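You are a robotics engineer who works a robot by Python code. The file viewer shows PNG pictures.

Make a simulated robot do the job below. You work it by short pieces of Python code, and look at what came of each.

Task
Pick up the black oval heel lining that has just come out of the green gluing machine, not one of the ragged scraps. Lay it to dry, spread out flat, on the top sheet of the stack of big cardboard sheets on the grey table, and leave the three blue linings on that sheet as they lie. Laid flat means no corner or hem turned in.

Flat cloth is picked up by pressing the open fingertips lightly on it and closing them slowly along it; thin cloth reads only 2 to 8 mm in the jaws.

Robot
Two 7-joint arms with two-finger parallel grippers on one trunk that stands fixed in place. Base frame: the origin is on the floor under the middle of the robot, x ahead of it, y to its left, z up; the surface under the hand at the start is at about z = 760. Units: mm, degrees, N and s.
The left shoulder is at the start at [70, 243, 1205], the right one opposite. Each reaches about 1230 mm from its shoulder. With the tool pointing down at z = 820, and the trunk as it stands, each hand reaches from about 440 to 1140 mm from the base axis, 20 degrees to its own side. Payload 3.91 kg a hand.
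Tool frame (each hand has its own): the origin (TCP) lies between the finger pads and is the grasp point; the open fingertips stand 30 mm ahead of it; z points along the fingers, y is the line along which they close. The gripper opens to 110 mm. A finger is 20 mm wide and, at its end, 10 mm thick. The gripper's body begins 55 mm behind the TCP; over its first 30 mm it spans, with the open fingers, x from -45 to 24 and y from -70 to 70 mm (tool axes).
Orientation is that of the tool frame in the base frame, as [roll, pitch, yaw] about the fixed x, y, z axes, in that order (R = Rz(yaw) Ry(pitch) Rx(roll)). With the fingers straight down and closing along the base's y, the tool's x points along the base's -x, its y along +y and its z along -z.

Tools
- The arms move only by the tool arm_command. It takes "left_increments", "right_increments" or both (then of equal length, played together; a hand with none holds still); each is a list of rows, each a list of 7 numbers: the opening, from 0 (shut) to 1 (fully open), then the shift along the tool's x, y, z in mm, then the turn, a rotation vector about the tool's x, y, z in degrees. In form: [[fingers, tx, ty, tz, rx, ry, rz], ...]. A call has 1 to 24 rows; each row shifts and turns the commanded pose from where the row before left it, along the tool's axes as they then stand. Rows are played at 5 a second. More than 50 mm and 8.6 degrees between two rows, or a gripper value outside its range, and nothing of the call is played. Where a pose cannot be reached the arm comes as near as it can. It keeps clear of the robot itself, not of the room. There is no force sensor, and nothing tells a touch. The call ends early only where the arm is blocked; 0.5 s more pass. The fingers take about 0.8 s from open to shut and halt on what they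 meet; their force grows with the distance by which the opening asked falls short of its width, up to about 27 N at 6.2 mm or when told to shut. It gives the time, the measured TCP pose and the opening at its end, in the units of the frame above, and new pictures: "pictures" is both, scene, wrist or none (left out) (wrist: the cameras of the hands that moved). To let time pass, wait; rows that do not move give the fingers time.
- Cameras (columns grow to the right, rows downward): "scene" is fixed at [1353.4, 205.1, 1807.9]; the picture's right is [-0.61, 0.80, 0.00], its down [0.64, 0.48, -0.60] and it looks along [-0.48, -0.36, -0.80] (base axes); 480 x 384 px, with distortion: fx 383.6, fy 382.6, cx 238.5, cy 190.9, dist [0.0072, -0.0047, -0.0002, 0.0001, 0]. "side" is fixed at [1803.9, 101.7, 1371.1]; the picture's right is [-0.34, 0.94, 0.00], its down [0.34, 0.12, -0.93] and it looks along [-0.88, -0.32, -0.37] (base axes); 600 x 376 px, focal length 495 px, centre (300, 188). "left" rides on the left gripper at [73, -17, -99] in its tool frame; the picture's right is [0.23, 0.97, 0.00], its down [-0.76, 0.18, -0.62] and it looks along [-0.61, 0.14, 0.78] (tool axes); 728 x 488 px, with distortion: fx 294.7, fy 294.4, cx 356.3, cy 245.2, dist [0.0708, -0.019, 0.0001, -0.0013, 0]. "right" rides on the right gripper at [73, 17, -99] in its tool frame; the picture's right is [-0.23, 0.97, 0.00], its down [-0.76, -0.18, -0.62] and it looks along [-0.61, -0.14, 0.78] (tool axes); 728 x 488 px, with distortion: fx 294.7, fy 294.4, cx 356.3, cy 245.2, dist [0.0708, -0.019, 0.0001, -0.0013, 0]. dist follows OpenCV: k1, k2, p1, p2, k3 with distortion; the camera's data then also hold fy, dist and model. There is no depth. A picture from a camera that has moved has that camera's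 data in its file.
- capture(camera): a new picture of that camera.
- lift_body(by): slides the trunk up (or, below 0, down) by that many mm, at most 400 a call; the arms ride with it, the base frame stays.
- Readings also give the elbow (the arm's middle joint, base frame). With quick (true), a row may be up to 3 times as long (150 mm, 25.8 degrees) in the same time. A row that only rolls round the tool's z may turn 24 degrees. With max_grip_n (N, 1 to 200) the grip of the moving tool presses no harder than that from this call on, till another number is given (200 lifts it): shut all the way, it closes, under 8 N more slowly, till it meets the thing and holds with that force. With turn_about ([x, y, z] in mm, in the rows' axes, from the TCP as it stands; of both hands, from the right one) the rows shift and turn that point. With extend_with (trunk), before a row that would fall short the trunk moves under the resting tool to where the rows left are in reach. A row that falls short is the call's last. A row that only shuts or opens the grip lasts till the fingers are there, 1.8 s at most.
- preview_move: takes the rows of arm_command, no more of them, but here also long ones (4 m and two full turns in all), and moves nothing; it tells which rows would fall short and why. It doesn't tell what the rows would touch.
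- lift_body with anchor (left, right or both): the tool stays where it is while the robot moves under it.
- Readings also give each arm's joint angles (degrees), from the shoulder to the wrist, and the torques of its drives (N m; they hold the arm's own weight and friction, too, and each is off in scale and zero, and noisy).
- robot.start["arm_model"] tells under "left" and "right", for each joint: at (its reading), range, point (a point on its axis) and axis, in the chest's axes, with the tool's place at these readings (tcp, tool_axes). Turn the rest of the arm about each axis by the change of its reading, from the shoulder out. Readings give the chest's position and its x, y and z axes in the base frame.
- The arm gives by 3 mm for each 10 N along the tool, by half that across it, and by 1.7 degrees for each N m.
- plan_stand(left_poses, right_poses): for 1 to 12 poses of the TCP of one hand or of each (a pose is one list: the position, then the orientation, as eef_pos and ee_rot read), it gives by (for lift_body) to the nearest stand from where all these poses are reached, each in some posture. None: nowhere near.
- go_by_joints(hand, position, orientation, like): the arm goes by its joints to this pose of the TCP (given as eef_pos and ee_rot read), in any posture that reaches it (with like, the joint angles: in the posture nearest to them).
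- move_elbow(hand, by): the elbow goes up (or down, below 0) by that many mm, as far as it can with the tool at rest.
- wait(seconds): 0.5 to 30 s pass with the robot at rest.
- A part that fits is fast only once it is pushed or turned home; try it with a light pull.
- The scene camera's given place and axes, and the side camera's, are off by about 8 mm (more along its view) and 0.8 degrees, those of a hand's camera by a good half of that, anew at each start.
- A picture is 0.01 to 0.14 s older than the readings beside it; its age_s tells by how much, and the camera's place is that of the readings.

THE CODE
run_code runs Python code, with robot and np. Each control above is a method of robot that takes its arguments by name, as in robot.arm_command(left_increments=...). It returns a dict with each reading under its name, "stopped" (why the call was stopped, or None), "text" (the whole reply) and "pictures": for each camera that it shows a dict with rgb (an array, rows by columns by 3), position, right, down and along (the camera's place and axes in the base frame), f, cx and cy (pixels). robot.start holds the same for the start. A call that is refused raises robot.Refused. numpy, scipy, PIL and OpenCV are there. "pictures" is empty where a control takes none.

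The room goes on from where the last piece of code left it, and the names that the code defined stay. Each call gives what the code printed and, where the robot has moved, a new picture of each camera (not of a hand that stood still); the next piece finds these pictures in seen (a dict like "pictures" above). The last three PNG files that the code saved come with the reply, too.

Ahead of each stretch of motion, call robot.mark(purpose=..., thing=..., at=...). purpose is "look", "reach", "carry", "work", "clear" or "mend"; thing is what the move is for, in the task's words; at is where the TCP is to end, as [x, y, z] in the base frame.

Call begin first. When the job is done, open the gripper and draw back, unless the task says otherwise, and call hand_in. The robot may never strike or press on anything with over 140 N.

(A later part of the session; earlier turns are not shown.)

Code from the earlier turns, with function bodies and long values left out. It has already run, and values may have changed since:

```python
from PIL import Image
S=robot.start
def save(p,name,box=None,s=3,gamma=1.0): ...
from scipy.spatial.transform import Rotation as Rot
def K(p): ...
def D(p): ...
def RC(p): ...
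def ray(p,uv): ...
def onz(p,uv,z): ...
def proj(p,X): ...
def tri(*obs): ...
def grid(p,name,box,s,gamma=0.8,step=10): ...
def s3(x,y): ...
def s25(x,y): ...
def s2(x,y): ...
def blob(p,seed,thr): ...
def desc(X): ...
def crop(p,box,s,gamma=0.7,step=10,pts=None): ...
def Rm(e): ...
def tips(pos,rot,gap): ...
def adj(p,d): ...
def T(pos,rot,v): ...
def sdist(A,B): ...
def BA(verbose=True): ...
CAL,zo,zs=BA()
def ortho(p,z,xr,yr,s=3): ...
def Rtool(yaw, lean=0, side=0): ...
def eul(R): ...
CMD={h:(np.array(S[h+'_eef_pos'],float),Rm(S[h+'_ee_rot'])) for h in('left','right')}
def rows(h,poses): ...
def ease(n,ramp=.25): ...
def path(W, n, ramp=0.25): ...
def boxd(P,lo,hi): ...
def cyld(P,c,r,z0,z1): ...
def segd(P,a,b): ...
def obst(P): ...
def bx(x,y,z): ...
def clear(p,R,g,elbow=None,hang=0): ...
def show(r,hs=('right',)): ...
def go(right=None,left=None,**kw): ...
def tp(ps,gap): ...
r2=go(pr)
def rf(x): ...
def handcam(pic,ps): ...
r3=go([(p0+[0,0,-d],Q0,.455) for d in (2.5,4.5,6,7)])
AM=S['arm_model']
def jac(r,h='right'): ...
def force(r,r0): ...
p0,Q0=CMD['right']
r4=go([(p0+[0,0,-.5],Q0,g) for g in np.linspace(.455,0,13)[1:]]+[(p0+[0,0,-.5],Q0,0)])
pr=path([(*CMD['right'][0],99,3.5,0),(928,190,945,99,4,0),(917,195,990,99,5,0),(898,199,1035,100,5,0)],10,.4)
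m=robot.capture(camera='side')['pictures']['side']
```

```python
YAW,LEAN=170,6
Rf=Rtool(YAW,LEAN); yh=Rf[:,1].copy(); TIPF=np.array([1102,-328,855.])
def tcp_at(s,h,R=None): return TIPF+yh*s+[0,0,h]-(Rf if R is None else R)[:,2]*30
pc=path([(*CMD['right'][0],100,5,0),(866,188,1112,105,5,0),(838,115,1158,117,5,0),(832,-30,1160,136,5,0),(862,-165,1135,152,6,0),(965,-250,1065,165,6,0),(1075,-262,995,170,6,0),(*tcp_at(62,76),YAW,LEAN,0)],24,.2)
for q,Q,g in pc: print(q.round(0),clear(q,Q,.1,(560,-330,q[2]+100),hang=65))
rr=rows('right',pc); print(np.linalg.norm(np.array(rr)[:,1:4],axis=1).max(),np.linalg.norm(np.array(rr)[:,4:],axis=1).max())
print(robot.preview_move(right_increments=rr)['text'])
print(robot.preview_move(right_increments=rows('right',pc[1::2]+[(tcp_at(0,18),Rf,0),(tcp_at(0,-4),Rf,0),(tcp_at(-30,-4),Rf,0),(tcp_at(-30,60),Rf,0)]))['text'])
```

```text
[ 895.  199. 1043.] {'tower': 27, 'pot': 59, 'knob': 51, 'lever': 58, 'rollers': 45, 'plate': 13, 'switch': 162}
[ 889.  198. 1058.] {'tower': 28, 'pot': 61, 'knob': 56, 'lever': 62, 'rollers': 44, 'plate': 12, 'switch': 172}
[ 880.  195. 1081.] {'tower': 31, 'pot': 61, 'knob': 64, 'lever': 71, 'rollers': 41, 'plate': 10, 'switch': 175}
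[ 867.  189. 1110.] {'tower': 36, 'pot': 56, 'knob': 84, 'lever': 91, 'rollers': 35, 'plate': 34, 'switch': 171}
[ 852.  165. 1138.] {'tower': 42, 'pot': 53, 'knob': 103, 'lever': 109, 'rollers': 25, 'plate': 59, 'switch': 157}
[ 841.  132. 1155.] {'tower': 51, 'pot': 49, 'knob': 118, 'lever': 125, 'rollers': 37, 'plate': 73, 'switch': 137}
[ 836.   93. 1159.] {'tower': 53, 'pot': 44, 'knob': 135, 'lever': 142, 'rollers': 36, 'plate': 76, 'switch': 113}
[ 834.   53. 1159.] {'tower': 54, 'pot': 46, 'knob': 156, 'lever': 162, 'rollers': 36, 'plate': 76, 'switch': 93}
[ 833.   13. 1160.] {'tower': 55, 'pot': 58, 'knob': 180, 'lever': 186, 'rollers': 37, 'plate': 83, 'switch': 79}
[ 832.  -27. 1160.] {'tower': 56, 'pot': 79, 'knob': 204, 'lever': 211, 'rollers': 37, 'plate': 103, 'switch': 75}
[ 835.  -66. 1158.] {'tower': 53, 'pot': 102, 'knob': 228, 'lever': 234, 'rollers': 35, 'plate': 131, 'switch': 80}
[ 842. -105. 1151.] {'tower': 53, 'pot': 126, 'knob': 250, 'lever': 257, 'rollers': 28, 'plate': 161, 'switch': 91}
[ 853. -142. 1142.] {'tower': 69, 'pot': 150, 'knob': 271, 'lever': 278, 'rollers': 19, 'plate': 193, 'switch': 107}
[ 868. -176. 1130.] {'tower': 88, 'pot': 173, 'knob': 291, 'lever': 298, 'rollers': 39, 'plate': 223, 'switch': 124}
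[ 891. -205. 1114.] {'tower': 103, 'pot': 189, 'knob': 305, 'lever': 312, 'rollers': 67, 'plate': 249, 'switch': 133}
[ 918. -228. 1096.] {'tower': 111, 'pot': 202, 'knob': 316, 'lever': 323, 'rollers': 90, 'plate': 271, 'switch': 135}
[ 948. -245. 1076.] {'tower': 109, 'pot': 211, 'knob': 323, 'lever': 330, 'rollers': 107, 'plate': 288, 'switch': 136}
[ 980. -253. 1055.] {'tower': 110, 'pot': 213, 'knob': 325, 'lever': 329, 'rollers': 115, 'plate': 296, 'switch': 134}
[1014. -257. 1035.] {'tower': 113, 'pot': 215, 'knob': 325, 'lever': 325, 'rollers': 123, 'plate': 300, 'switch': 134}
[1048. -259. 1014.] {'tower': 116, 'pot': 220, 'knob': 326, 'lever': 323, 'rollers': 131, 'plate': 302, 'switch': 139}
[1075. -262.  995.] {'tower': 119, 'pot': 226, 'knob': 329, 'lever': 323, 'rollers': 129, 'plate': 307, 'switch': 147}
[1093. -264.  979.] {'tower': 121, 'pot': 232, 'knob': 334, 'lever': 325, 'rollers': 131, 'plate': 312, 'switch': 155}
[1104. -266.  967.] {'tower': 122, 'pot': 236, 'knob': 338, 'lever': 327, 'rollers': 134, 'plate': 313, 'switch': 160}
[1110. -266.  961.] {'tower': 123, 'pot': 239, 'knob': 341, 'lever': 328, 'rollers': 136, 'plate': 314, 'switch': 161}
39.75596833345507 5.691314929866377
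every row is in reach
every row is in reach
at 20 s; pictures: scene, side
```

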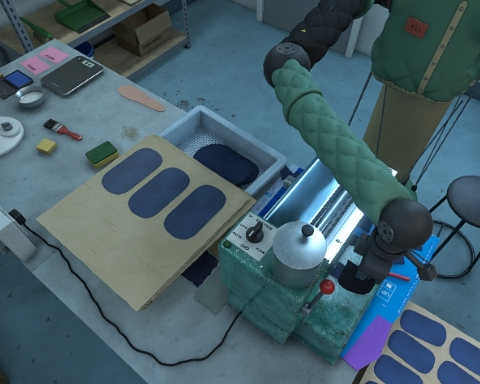

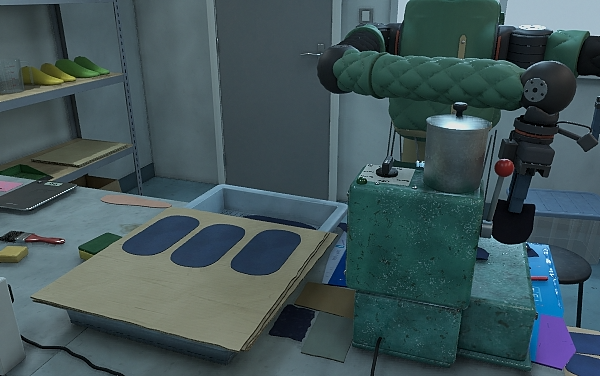

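```python
r6=go(pc)
m=robot.capture(camera='right')['pictures']['right']
Image.fromarray(crop(m,(180,20,560,320),3,gamma=.6,step=20)).save('a.png')
m=robot.capture(camera='side')['pictures']['side']
SDc=adj(m,CAL['side'])
Image.fromarray(crop(m,(150,190,320,350),7,gamma=.6,pts=proj(SDc,np.r_[tips(r6['right_eef_pos'],r6['right_ee_rot'],11),[TIPF+yh*s for s in(0,62)]]))).save('b.png')
```

```text
right pos [1110.6, -265.0, 964.3] rot [-179.7, 6.0, 170.2] gap 10.1 elbow [593.0, -387.7, 1175.7]
   q [86.8, 19.2, -86.5, 37.6, -97.0, 83.3, -151.6] tau [57.61, -1.16, 6.47, -0.47, 0.5, -0.92, 0.37] err [0.9 1.4 3.5]
stopped None t 25.0 chest [13.0, 2.6, 1201.2]
at 25 s; pictures: scene, right, side, a.png, b.png
```

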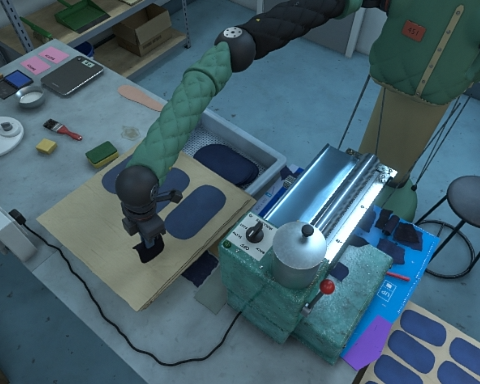

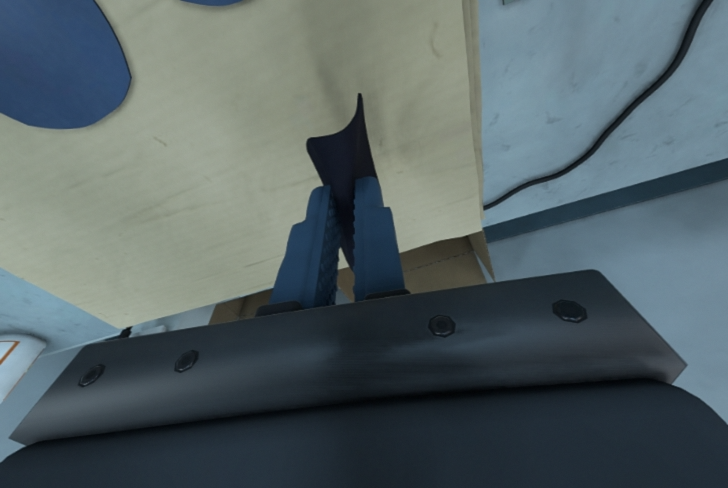

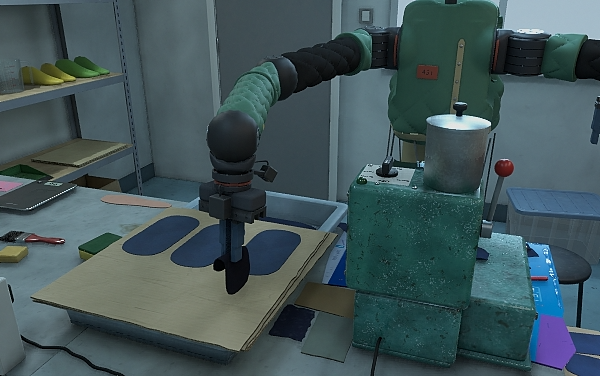

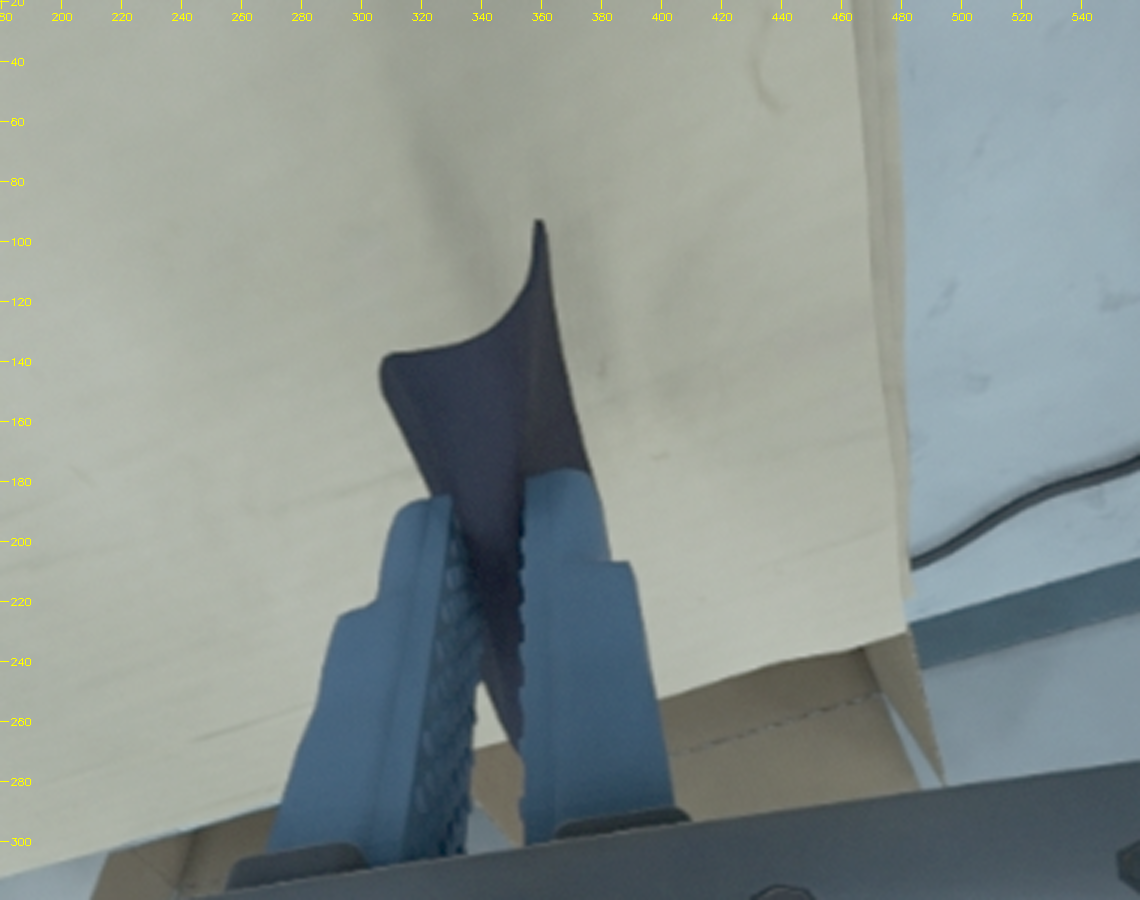

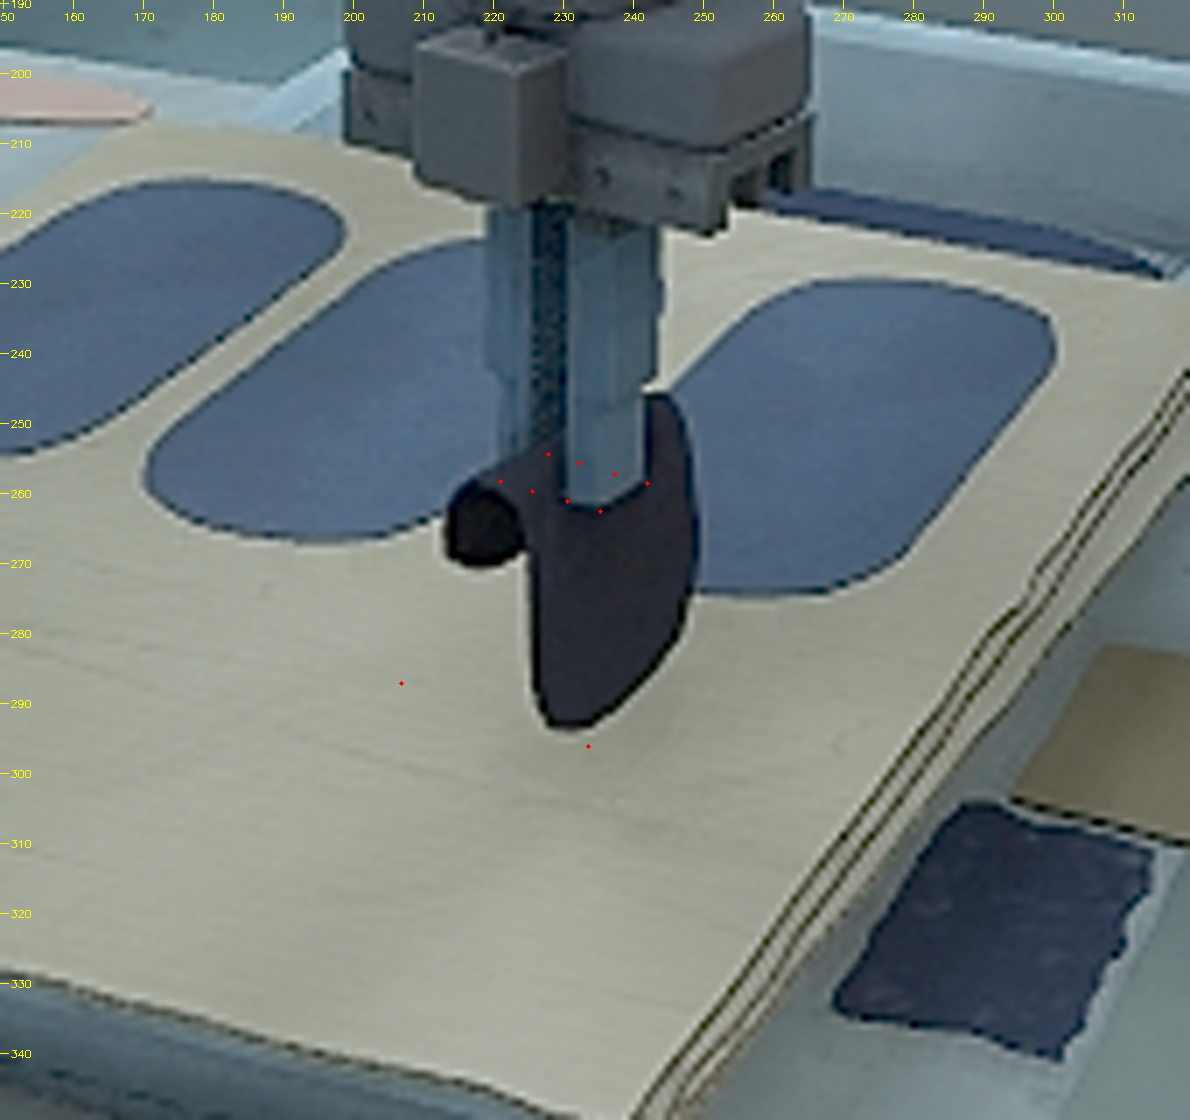

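```python
W=[(*tcp_at(s,h),YAW,LEAN,0) for s,h in[(62,76),(56,60),(44,48),(27,36),(10,25),(-2,18)]]
r7=go(path(W,12,.25))
def look(box=(150,230,290,330)):
    m=robot.capture(camera='right')['pictures']['right']
    Image.fromarray(crop(m,(200,40,560,320),3.5,gamma=.5,step=20)).save('a.png')
    m=robot.capture(camera='side')['pictures']['side']
    Image.fromarray(crop(m,box,8,gamma=.5)).save('b.png')
look()
```

```text
right pos [1099.3, -328.3, 904.9] rot [-179.7, 5.9, 170.0] gap 10.1 elbow [578.4, -425.9, 1146.0]
   q [83.5, 23.3, -86.8, 38.8, -97.2, 79.8, -154.2] tau [56.33, 0.49, 6.51, -0.08, 0.33, -0.86, 0.4] err [0.7 1.1 2.1]
stopped None t 27.7 chest [12.9, 2.1, 1201.2]
at 28 s; pictures: scene, right, side, a.png, b.png
```

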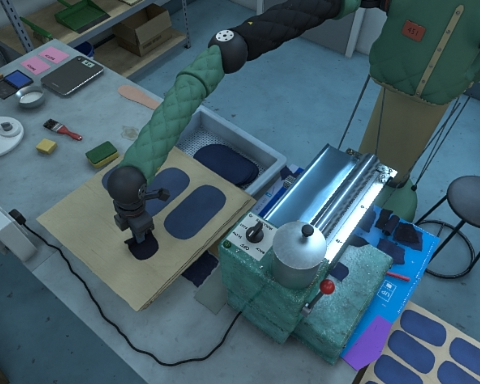

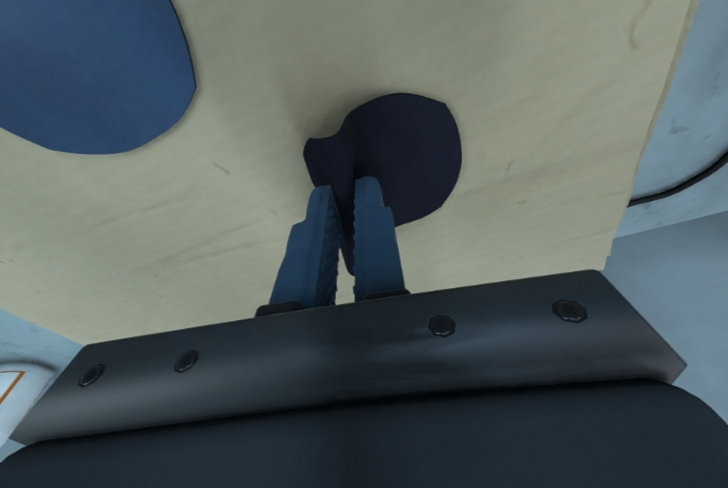

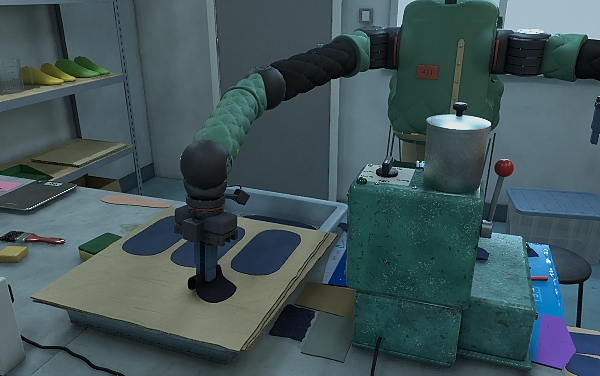

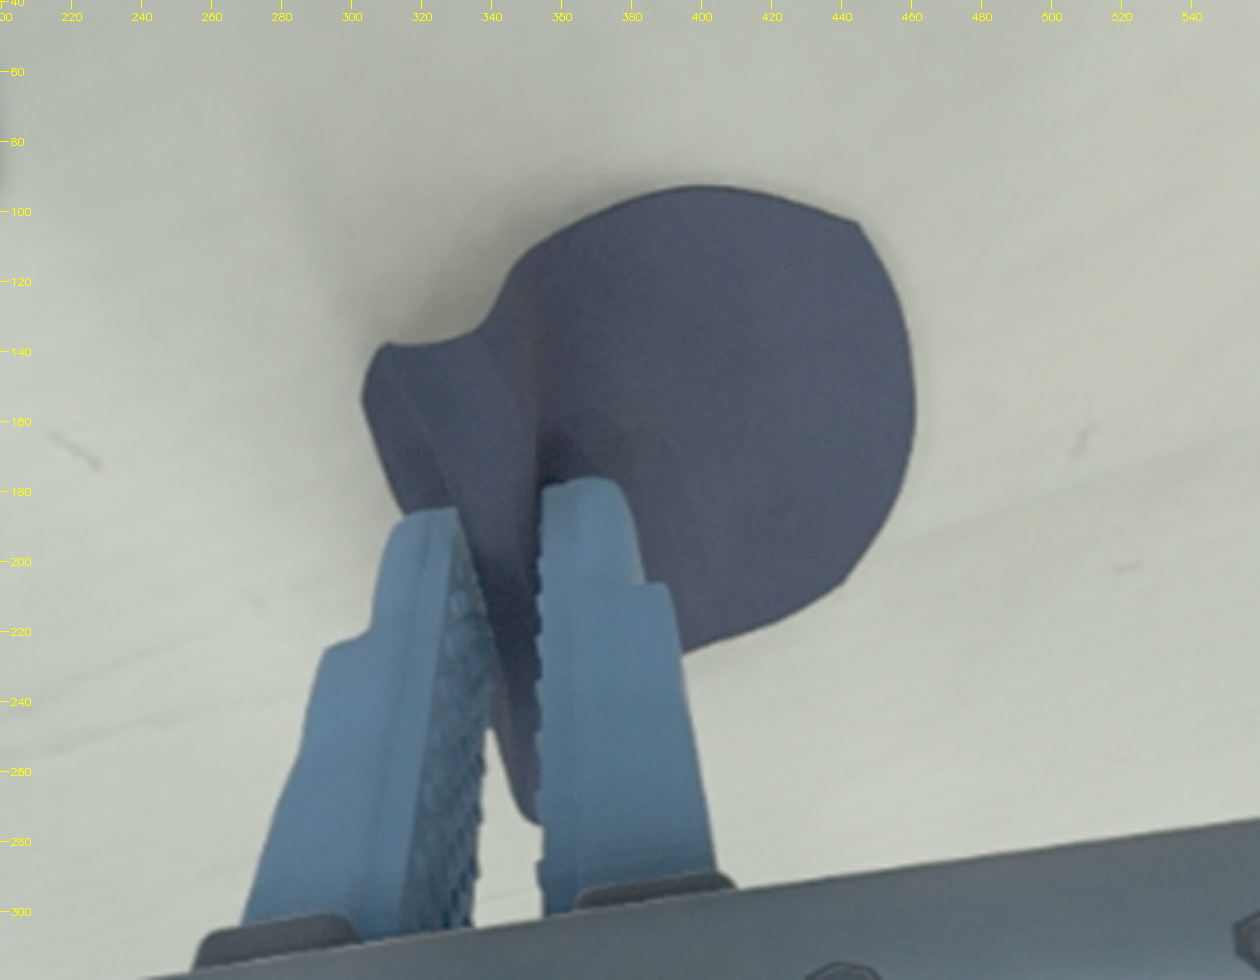

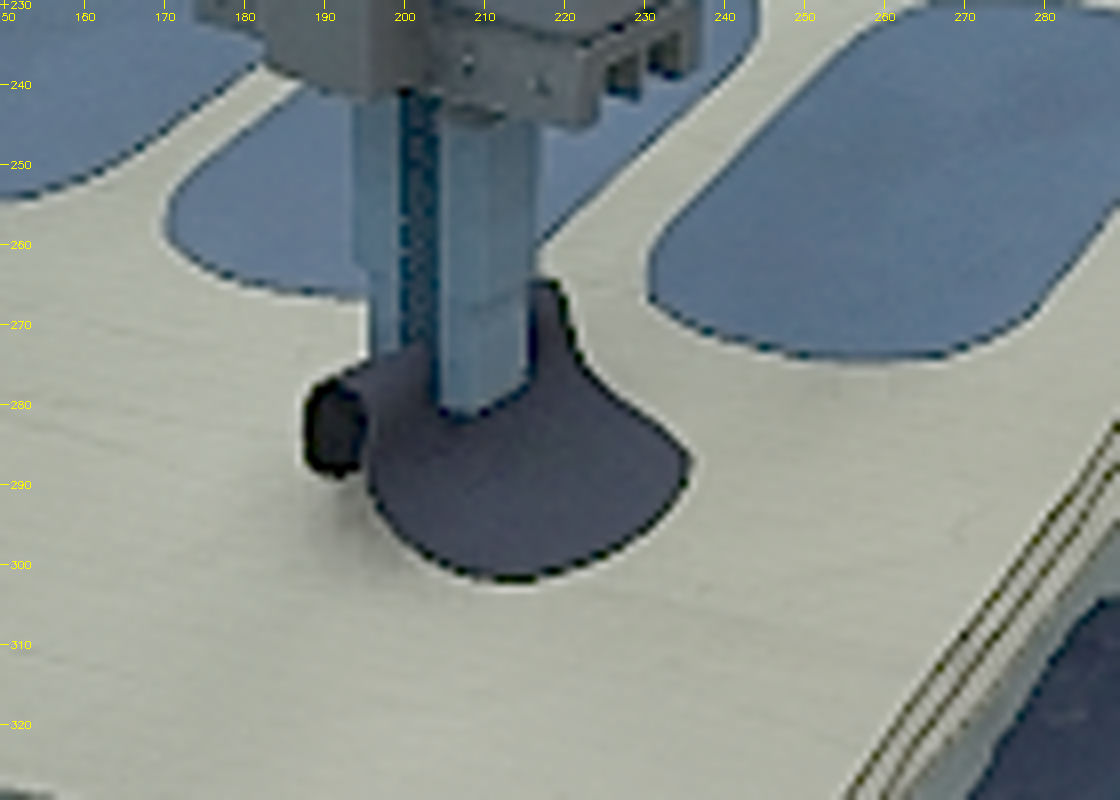

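```python
W=[(*tcp_at(s,h),YAW,LEAN,0) for s,h in[(-2,18),(-1.5,12),(2,6),(4.5,1.5),(5,-1.5)]]
r8=go(path(W,8,.25)); force(r8,r7)
look()
```

```text
right pos [1100.6, -321.2, 886.8] rot [-179.7, 5.8, 170.0] gap 10.1 elbow [580.2, -413.9, 1141.2]
   q [82.5, 22.1, -86.9, 37.1, -97.3, 78.8, -154.7] tau [53.49, 1.53, 5.34, -0.09, 0.41, -1.05, 0.42] err [0.8 1.3 3.5]
stopped None t 29.7 chest [11.8, 1.7, 1200.9]
dtau [-2.84  1.04 -1.17 -0.01  0.08 -0.19  0.02] Jz [ 1.02  0.02  0.31  0.03 -0.01 -0.02  0.  ] F on tool [0.6 0.8 2.6]
at 30 s; pictures: scene, right, side, a.png, b.png
```

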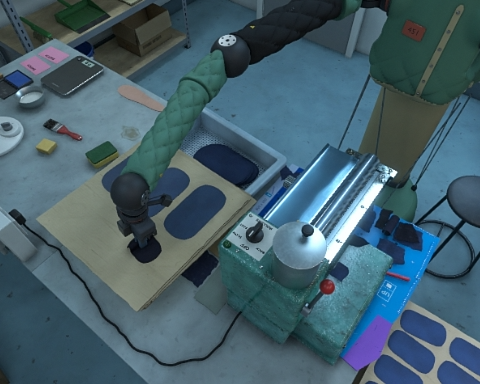

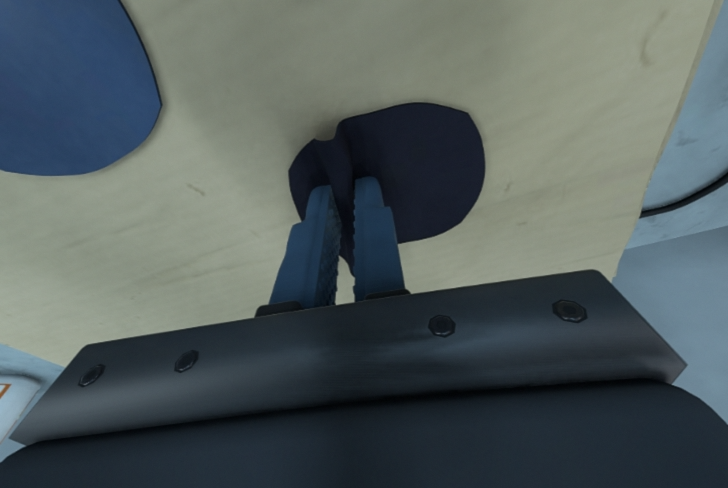

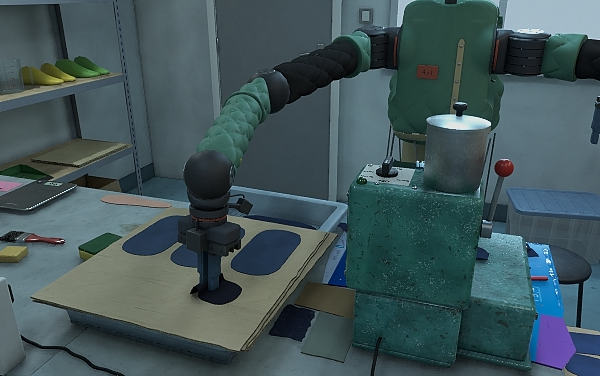

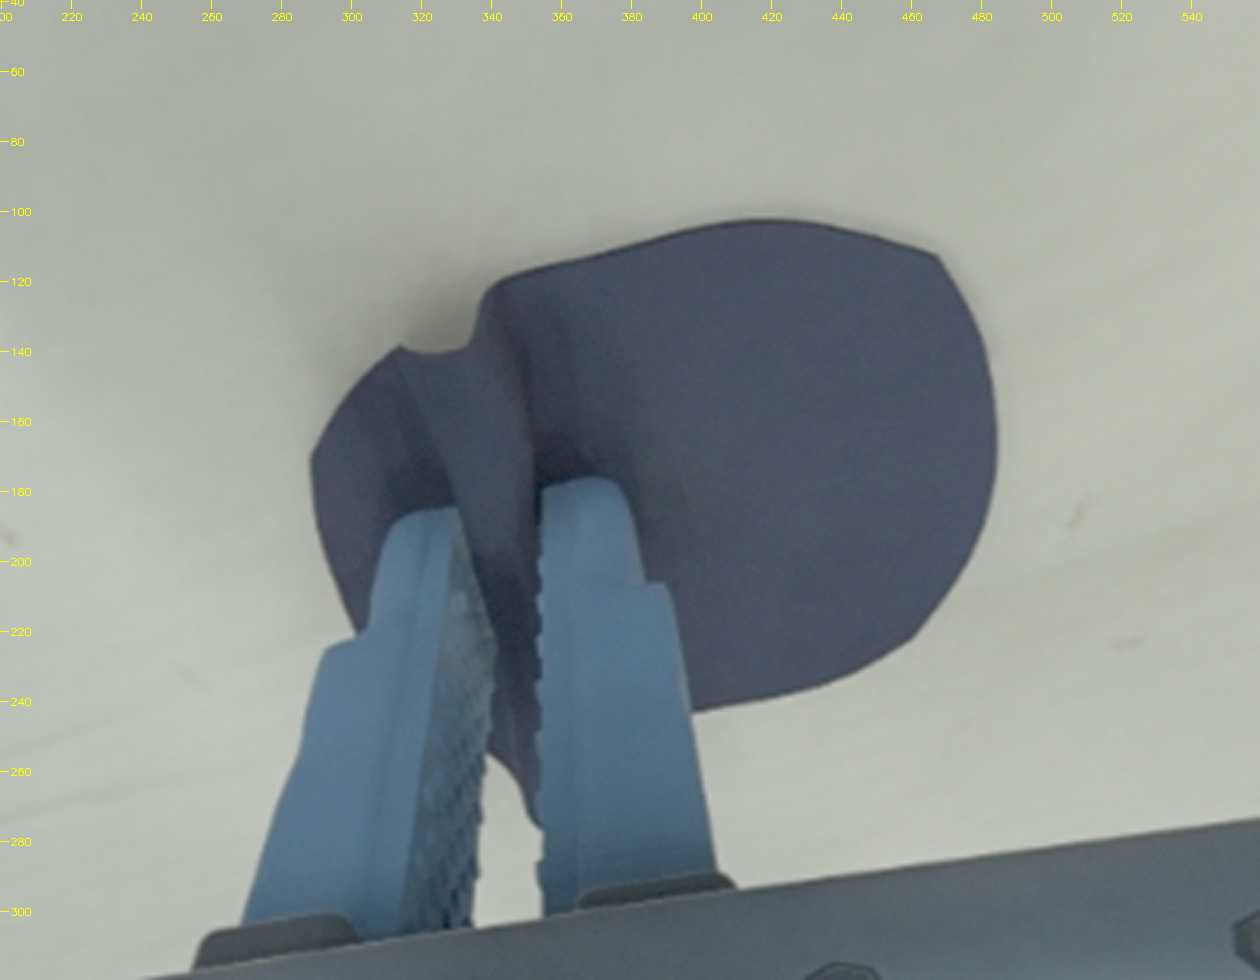

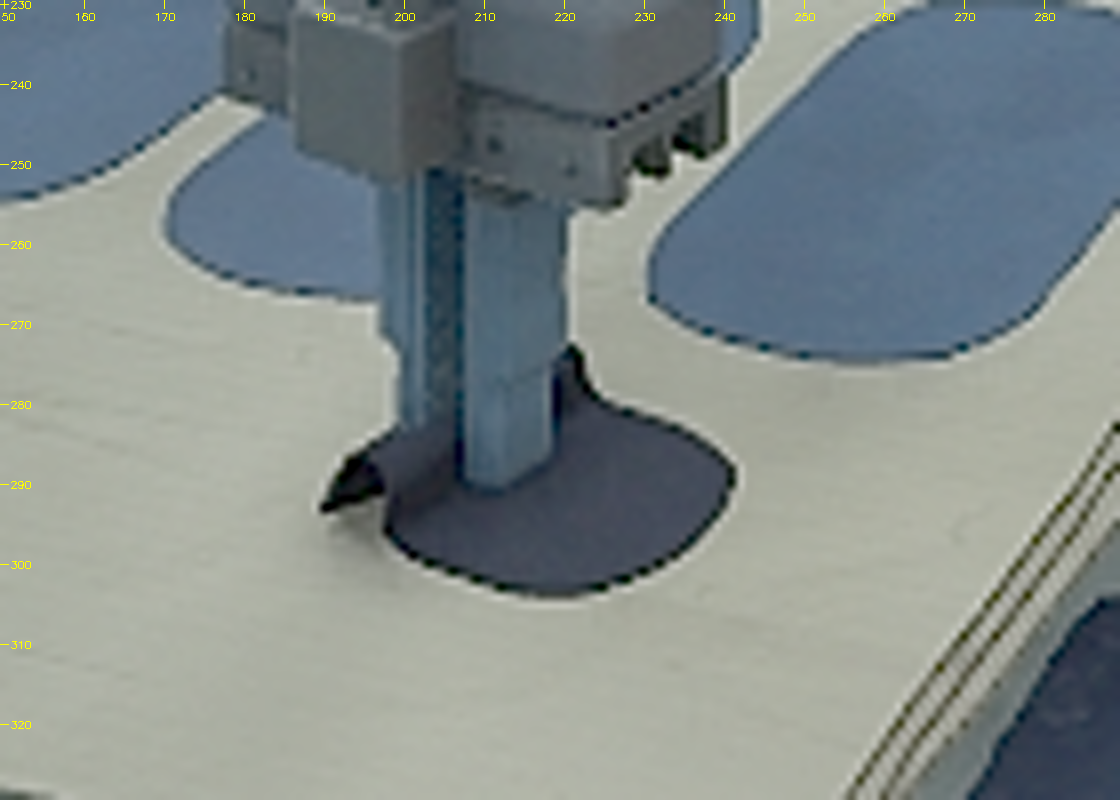

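```python
robot.mark(purpose='work',thing='black oval heel lining, spread out flat',at=CMD['right'][0].round(0).tolist())
p0,Q0=CMD['right']
r9=go([(p0,Q0,g/110) for g in (14,20,26,32,38,44,50)]); force(r9,r7)
look()
```

```text
right pos [1100.3, -321.6, 886.8] rot [-179.8, 5.8, 170.1] gap 49.5 elbow [580.4, -412.0, 1137.6]
   q [82.5, 22.2, -86.8, 37.1, -97.2, 78.8, -154.9] tau [54.2, -0.22, 5.48, 0.51, 0.6, -0.82, 0.39] err [0.5 0.9 3.5]
stopped None t 31.6 chest [11.8, 1.7, 1200.8]
dtau [-2.13 -0.71 -1.03  0.59  0.27  0.04 -0.01] Jz [ 1.02  0.02  0.31  0.03 -0.01 -0.02  0.  ] F on tool [ 1.  -0.8  1.9]
at 32 s; pictures: scene, right, side, a.png, b.png
```

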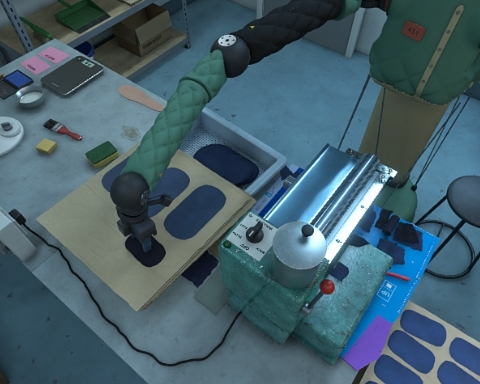

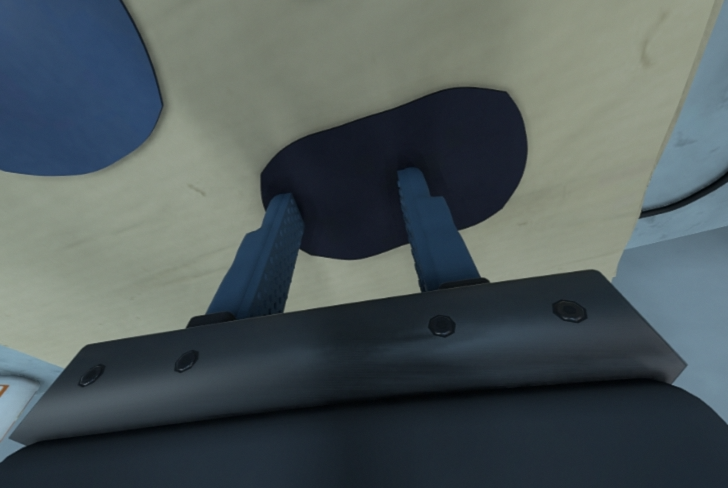

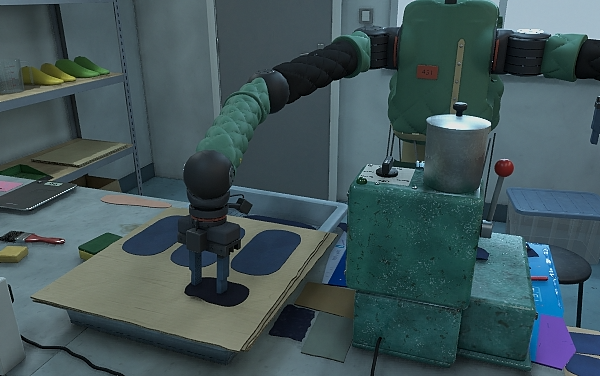

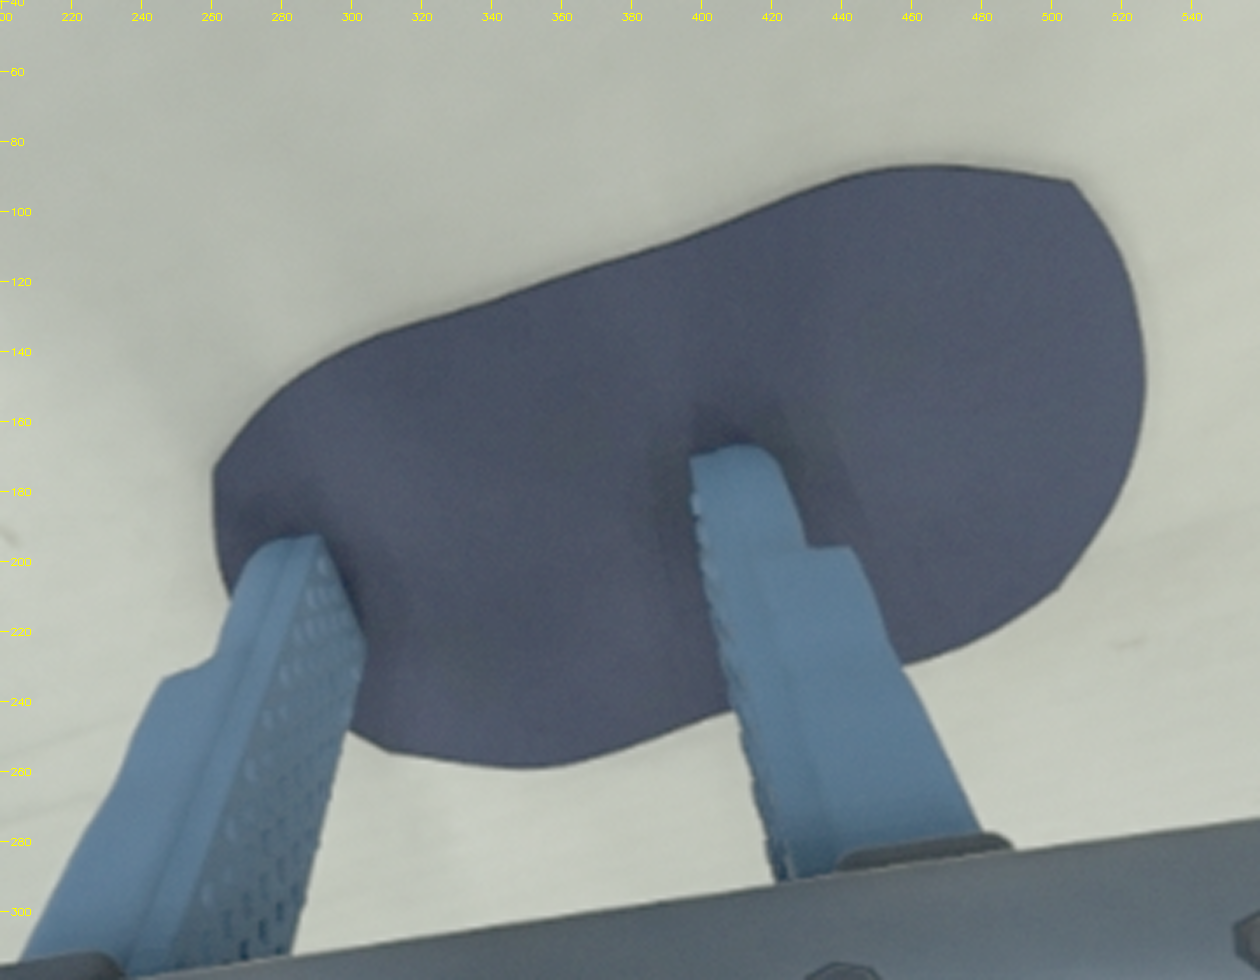

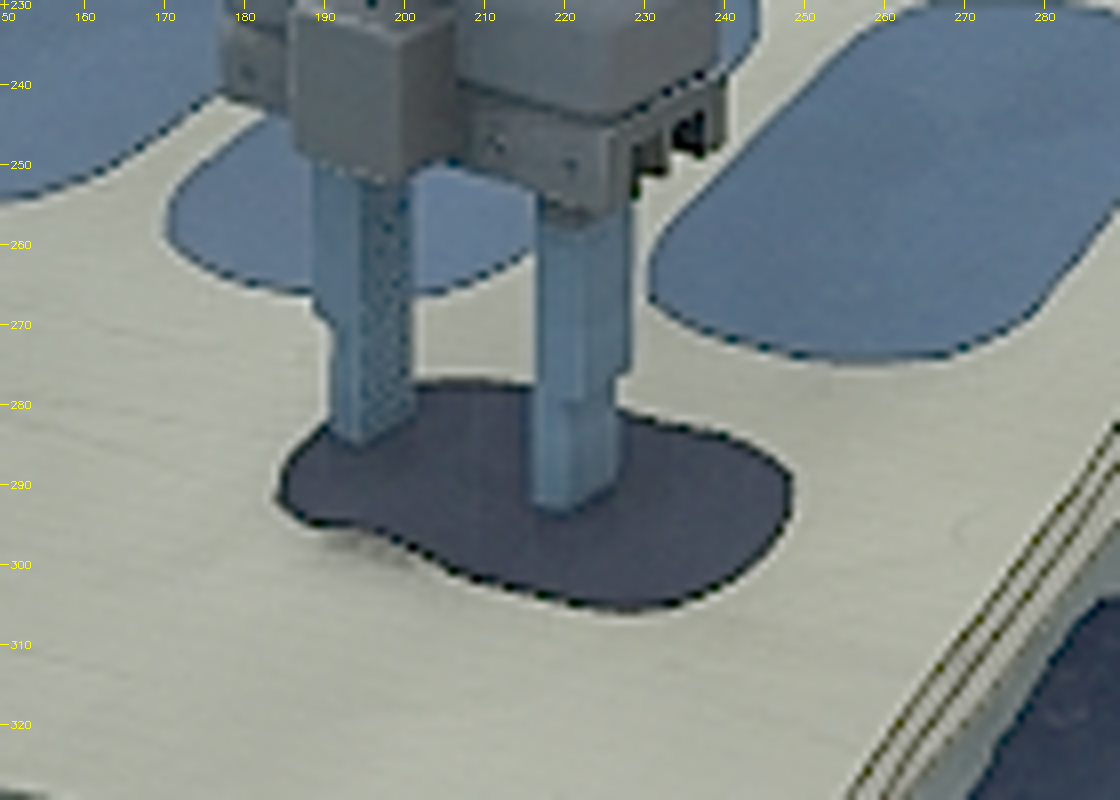

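```python
r10=go([(p0,Q0,g/110) for g in (53.5,57)]); force(r10,r7)
look()
```

```text
right pos [1100.6, -321.0, 886.9] rot [-179.9, 5.9, 170.1] gap 56.5 elbow [580.8, -412.4, 1136.8]
   q [82.5, 22.2, -86.8, 37.1, -97.1, 78.8, -154.7] tau [54.12, 0.5, 5.52, 0.21, 0.5, -0.76, 0.4] err [0.8 1.5 3.6]
stopped None t 32.2 chest [11.9, 1.8, 1200.8]
dtau [-2.21  0.01 -0.99  0.29  0.17  0.1   0.  ] Jz [ 1.02  0.02  0.31  0.03 -0.01 -0.02  0.  ] F on tool [ 1.3 -0.1  1.9]
at 32 s; pictures: scene, right, side, a.png, b.png
```

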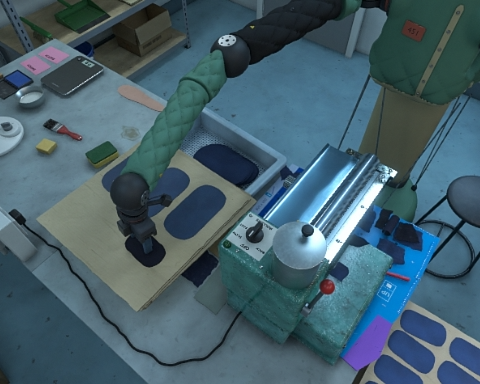

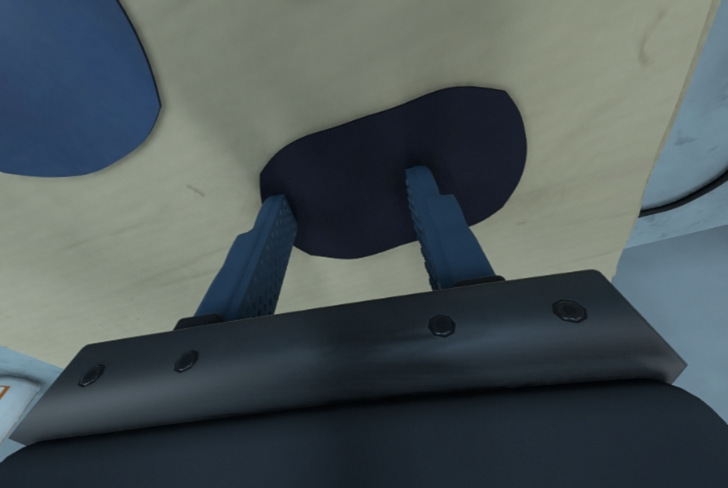

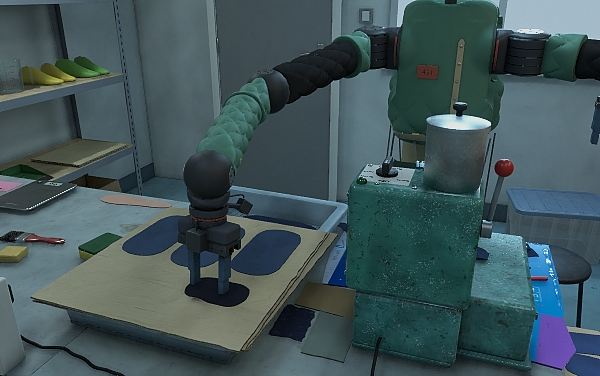

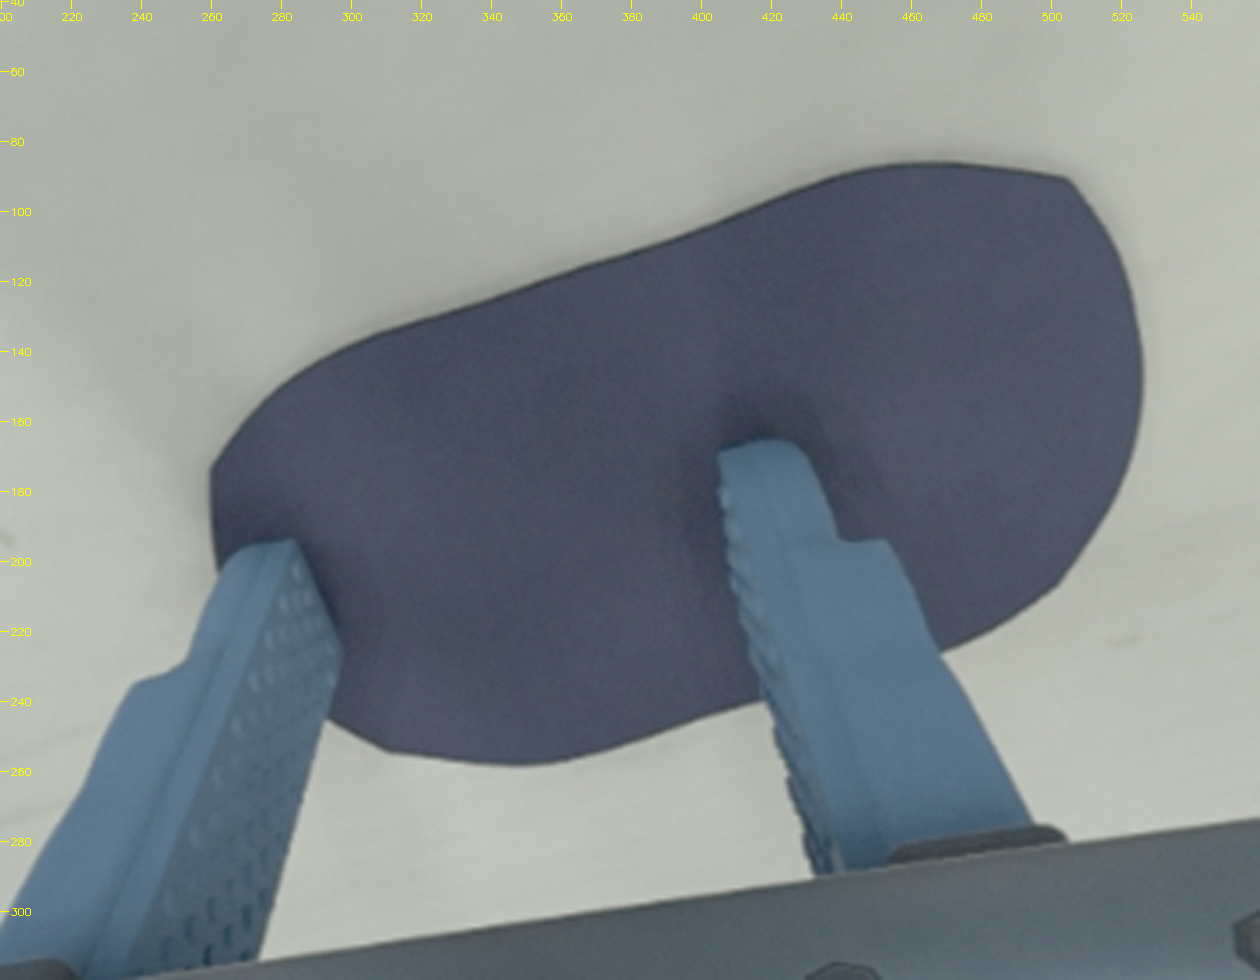

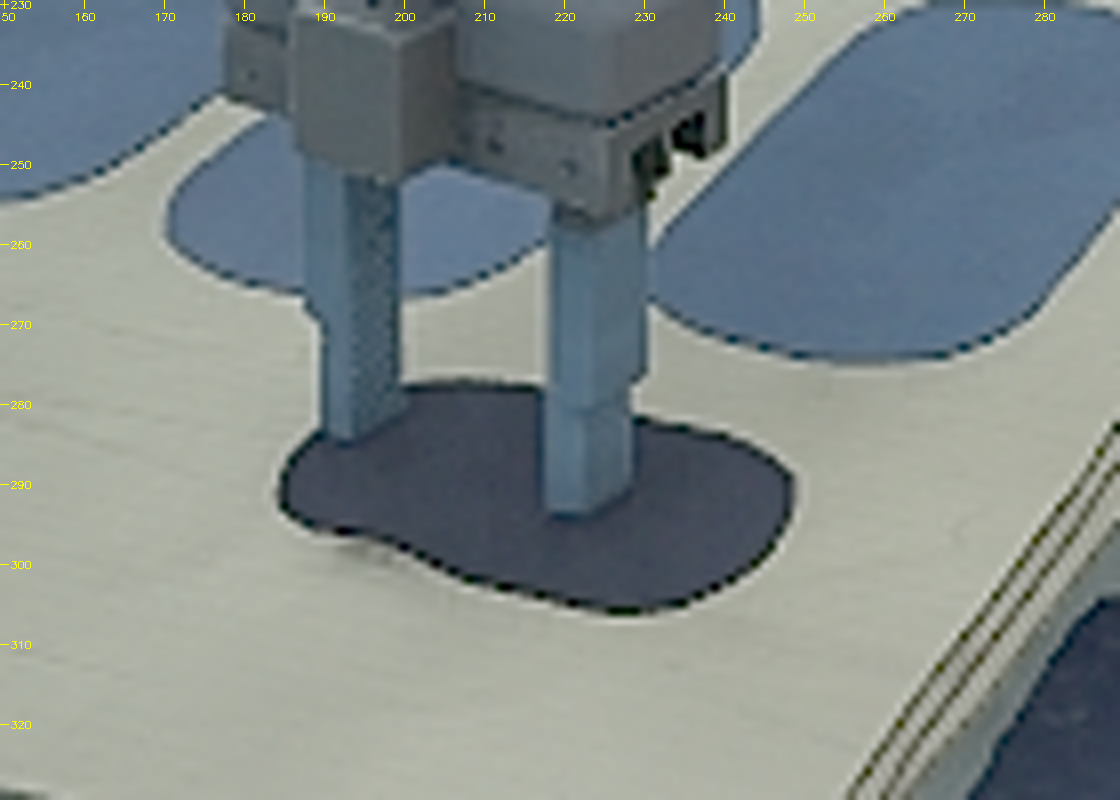

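```python
robot.mark(purpose='clear',thing='black oval heel lining',at=[1010,-335,1020])
r11=go([(p0+[dx,0,dz],Q0,57/110) for dx,dz in ((0,3),(0,9),(-1,18),(-3,29),(-5,38))])
look()
```

```text
right pos [1094.7, -320.1, 924.9] rot [-179.9, 5.9, 170.1] gap 57.0 elbow [576.5, -428.7, 1151.8]
   q [84.5, 24.1, -86.7, 41.1, -97.0, 81.0, -152.8] tau [56.08, -0.07, 7.29, -0.34, 0.47, -0.78, 0.32] err [-0.1  2.4  3.6]
stopped None t 33.8 chest [12.3, 1.6, 1200.8]
at 34 s; pictures: scene, right, side, a.png, b.png
```

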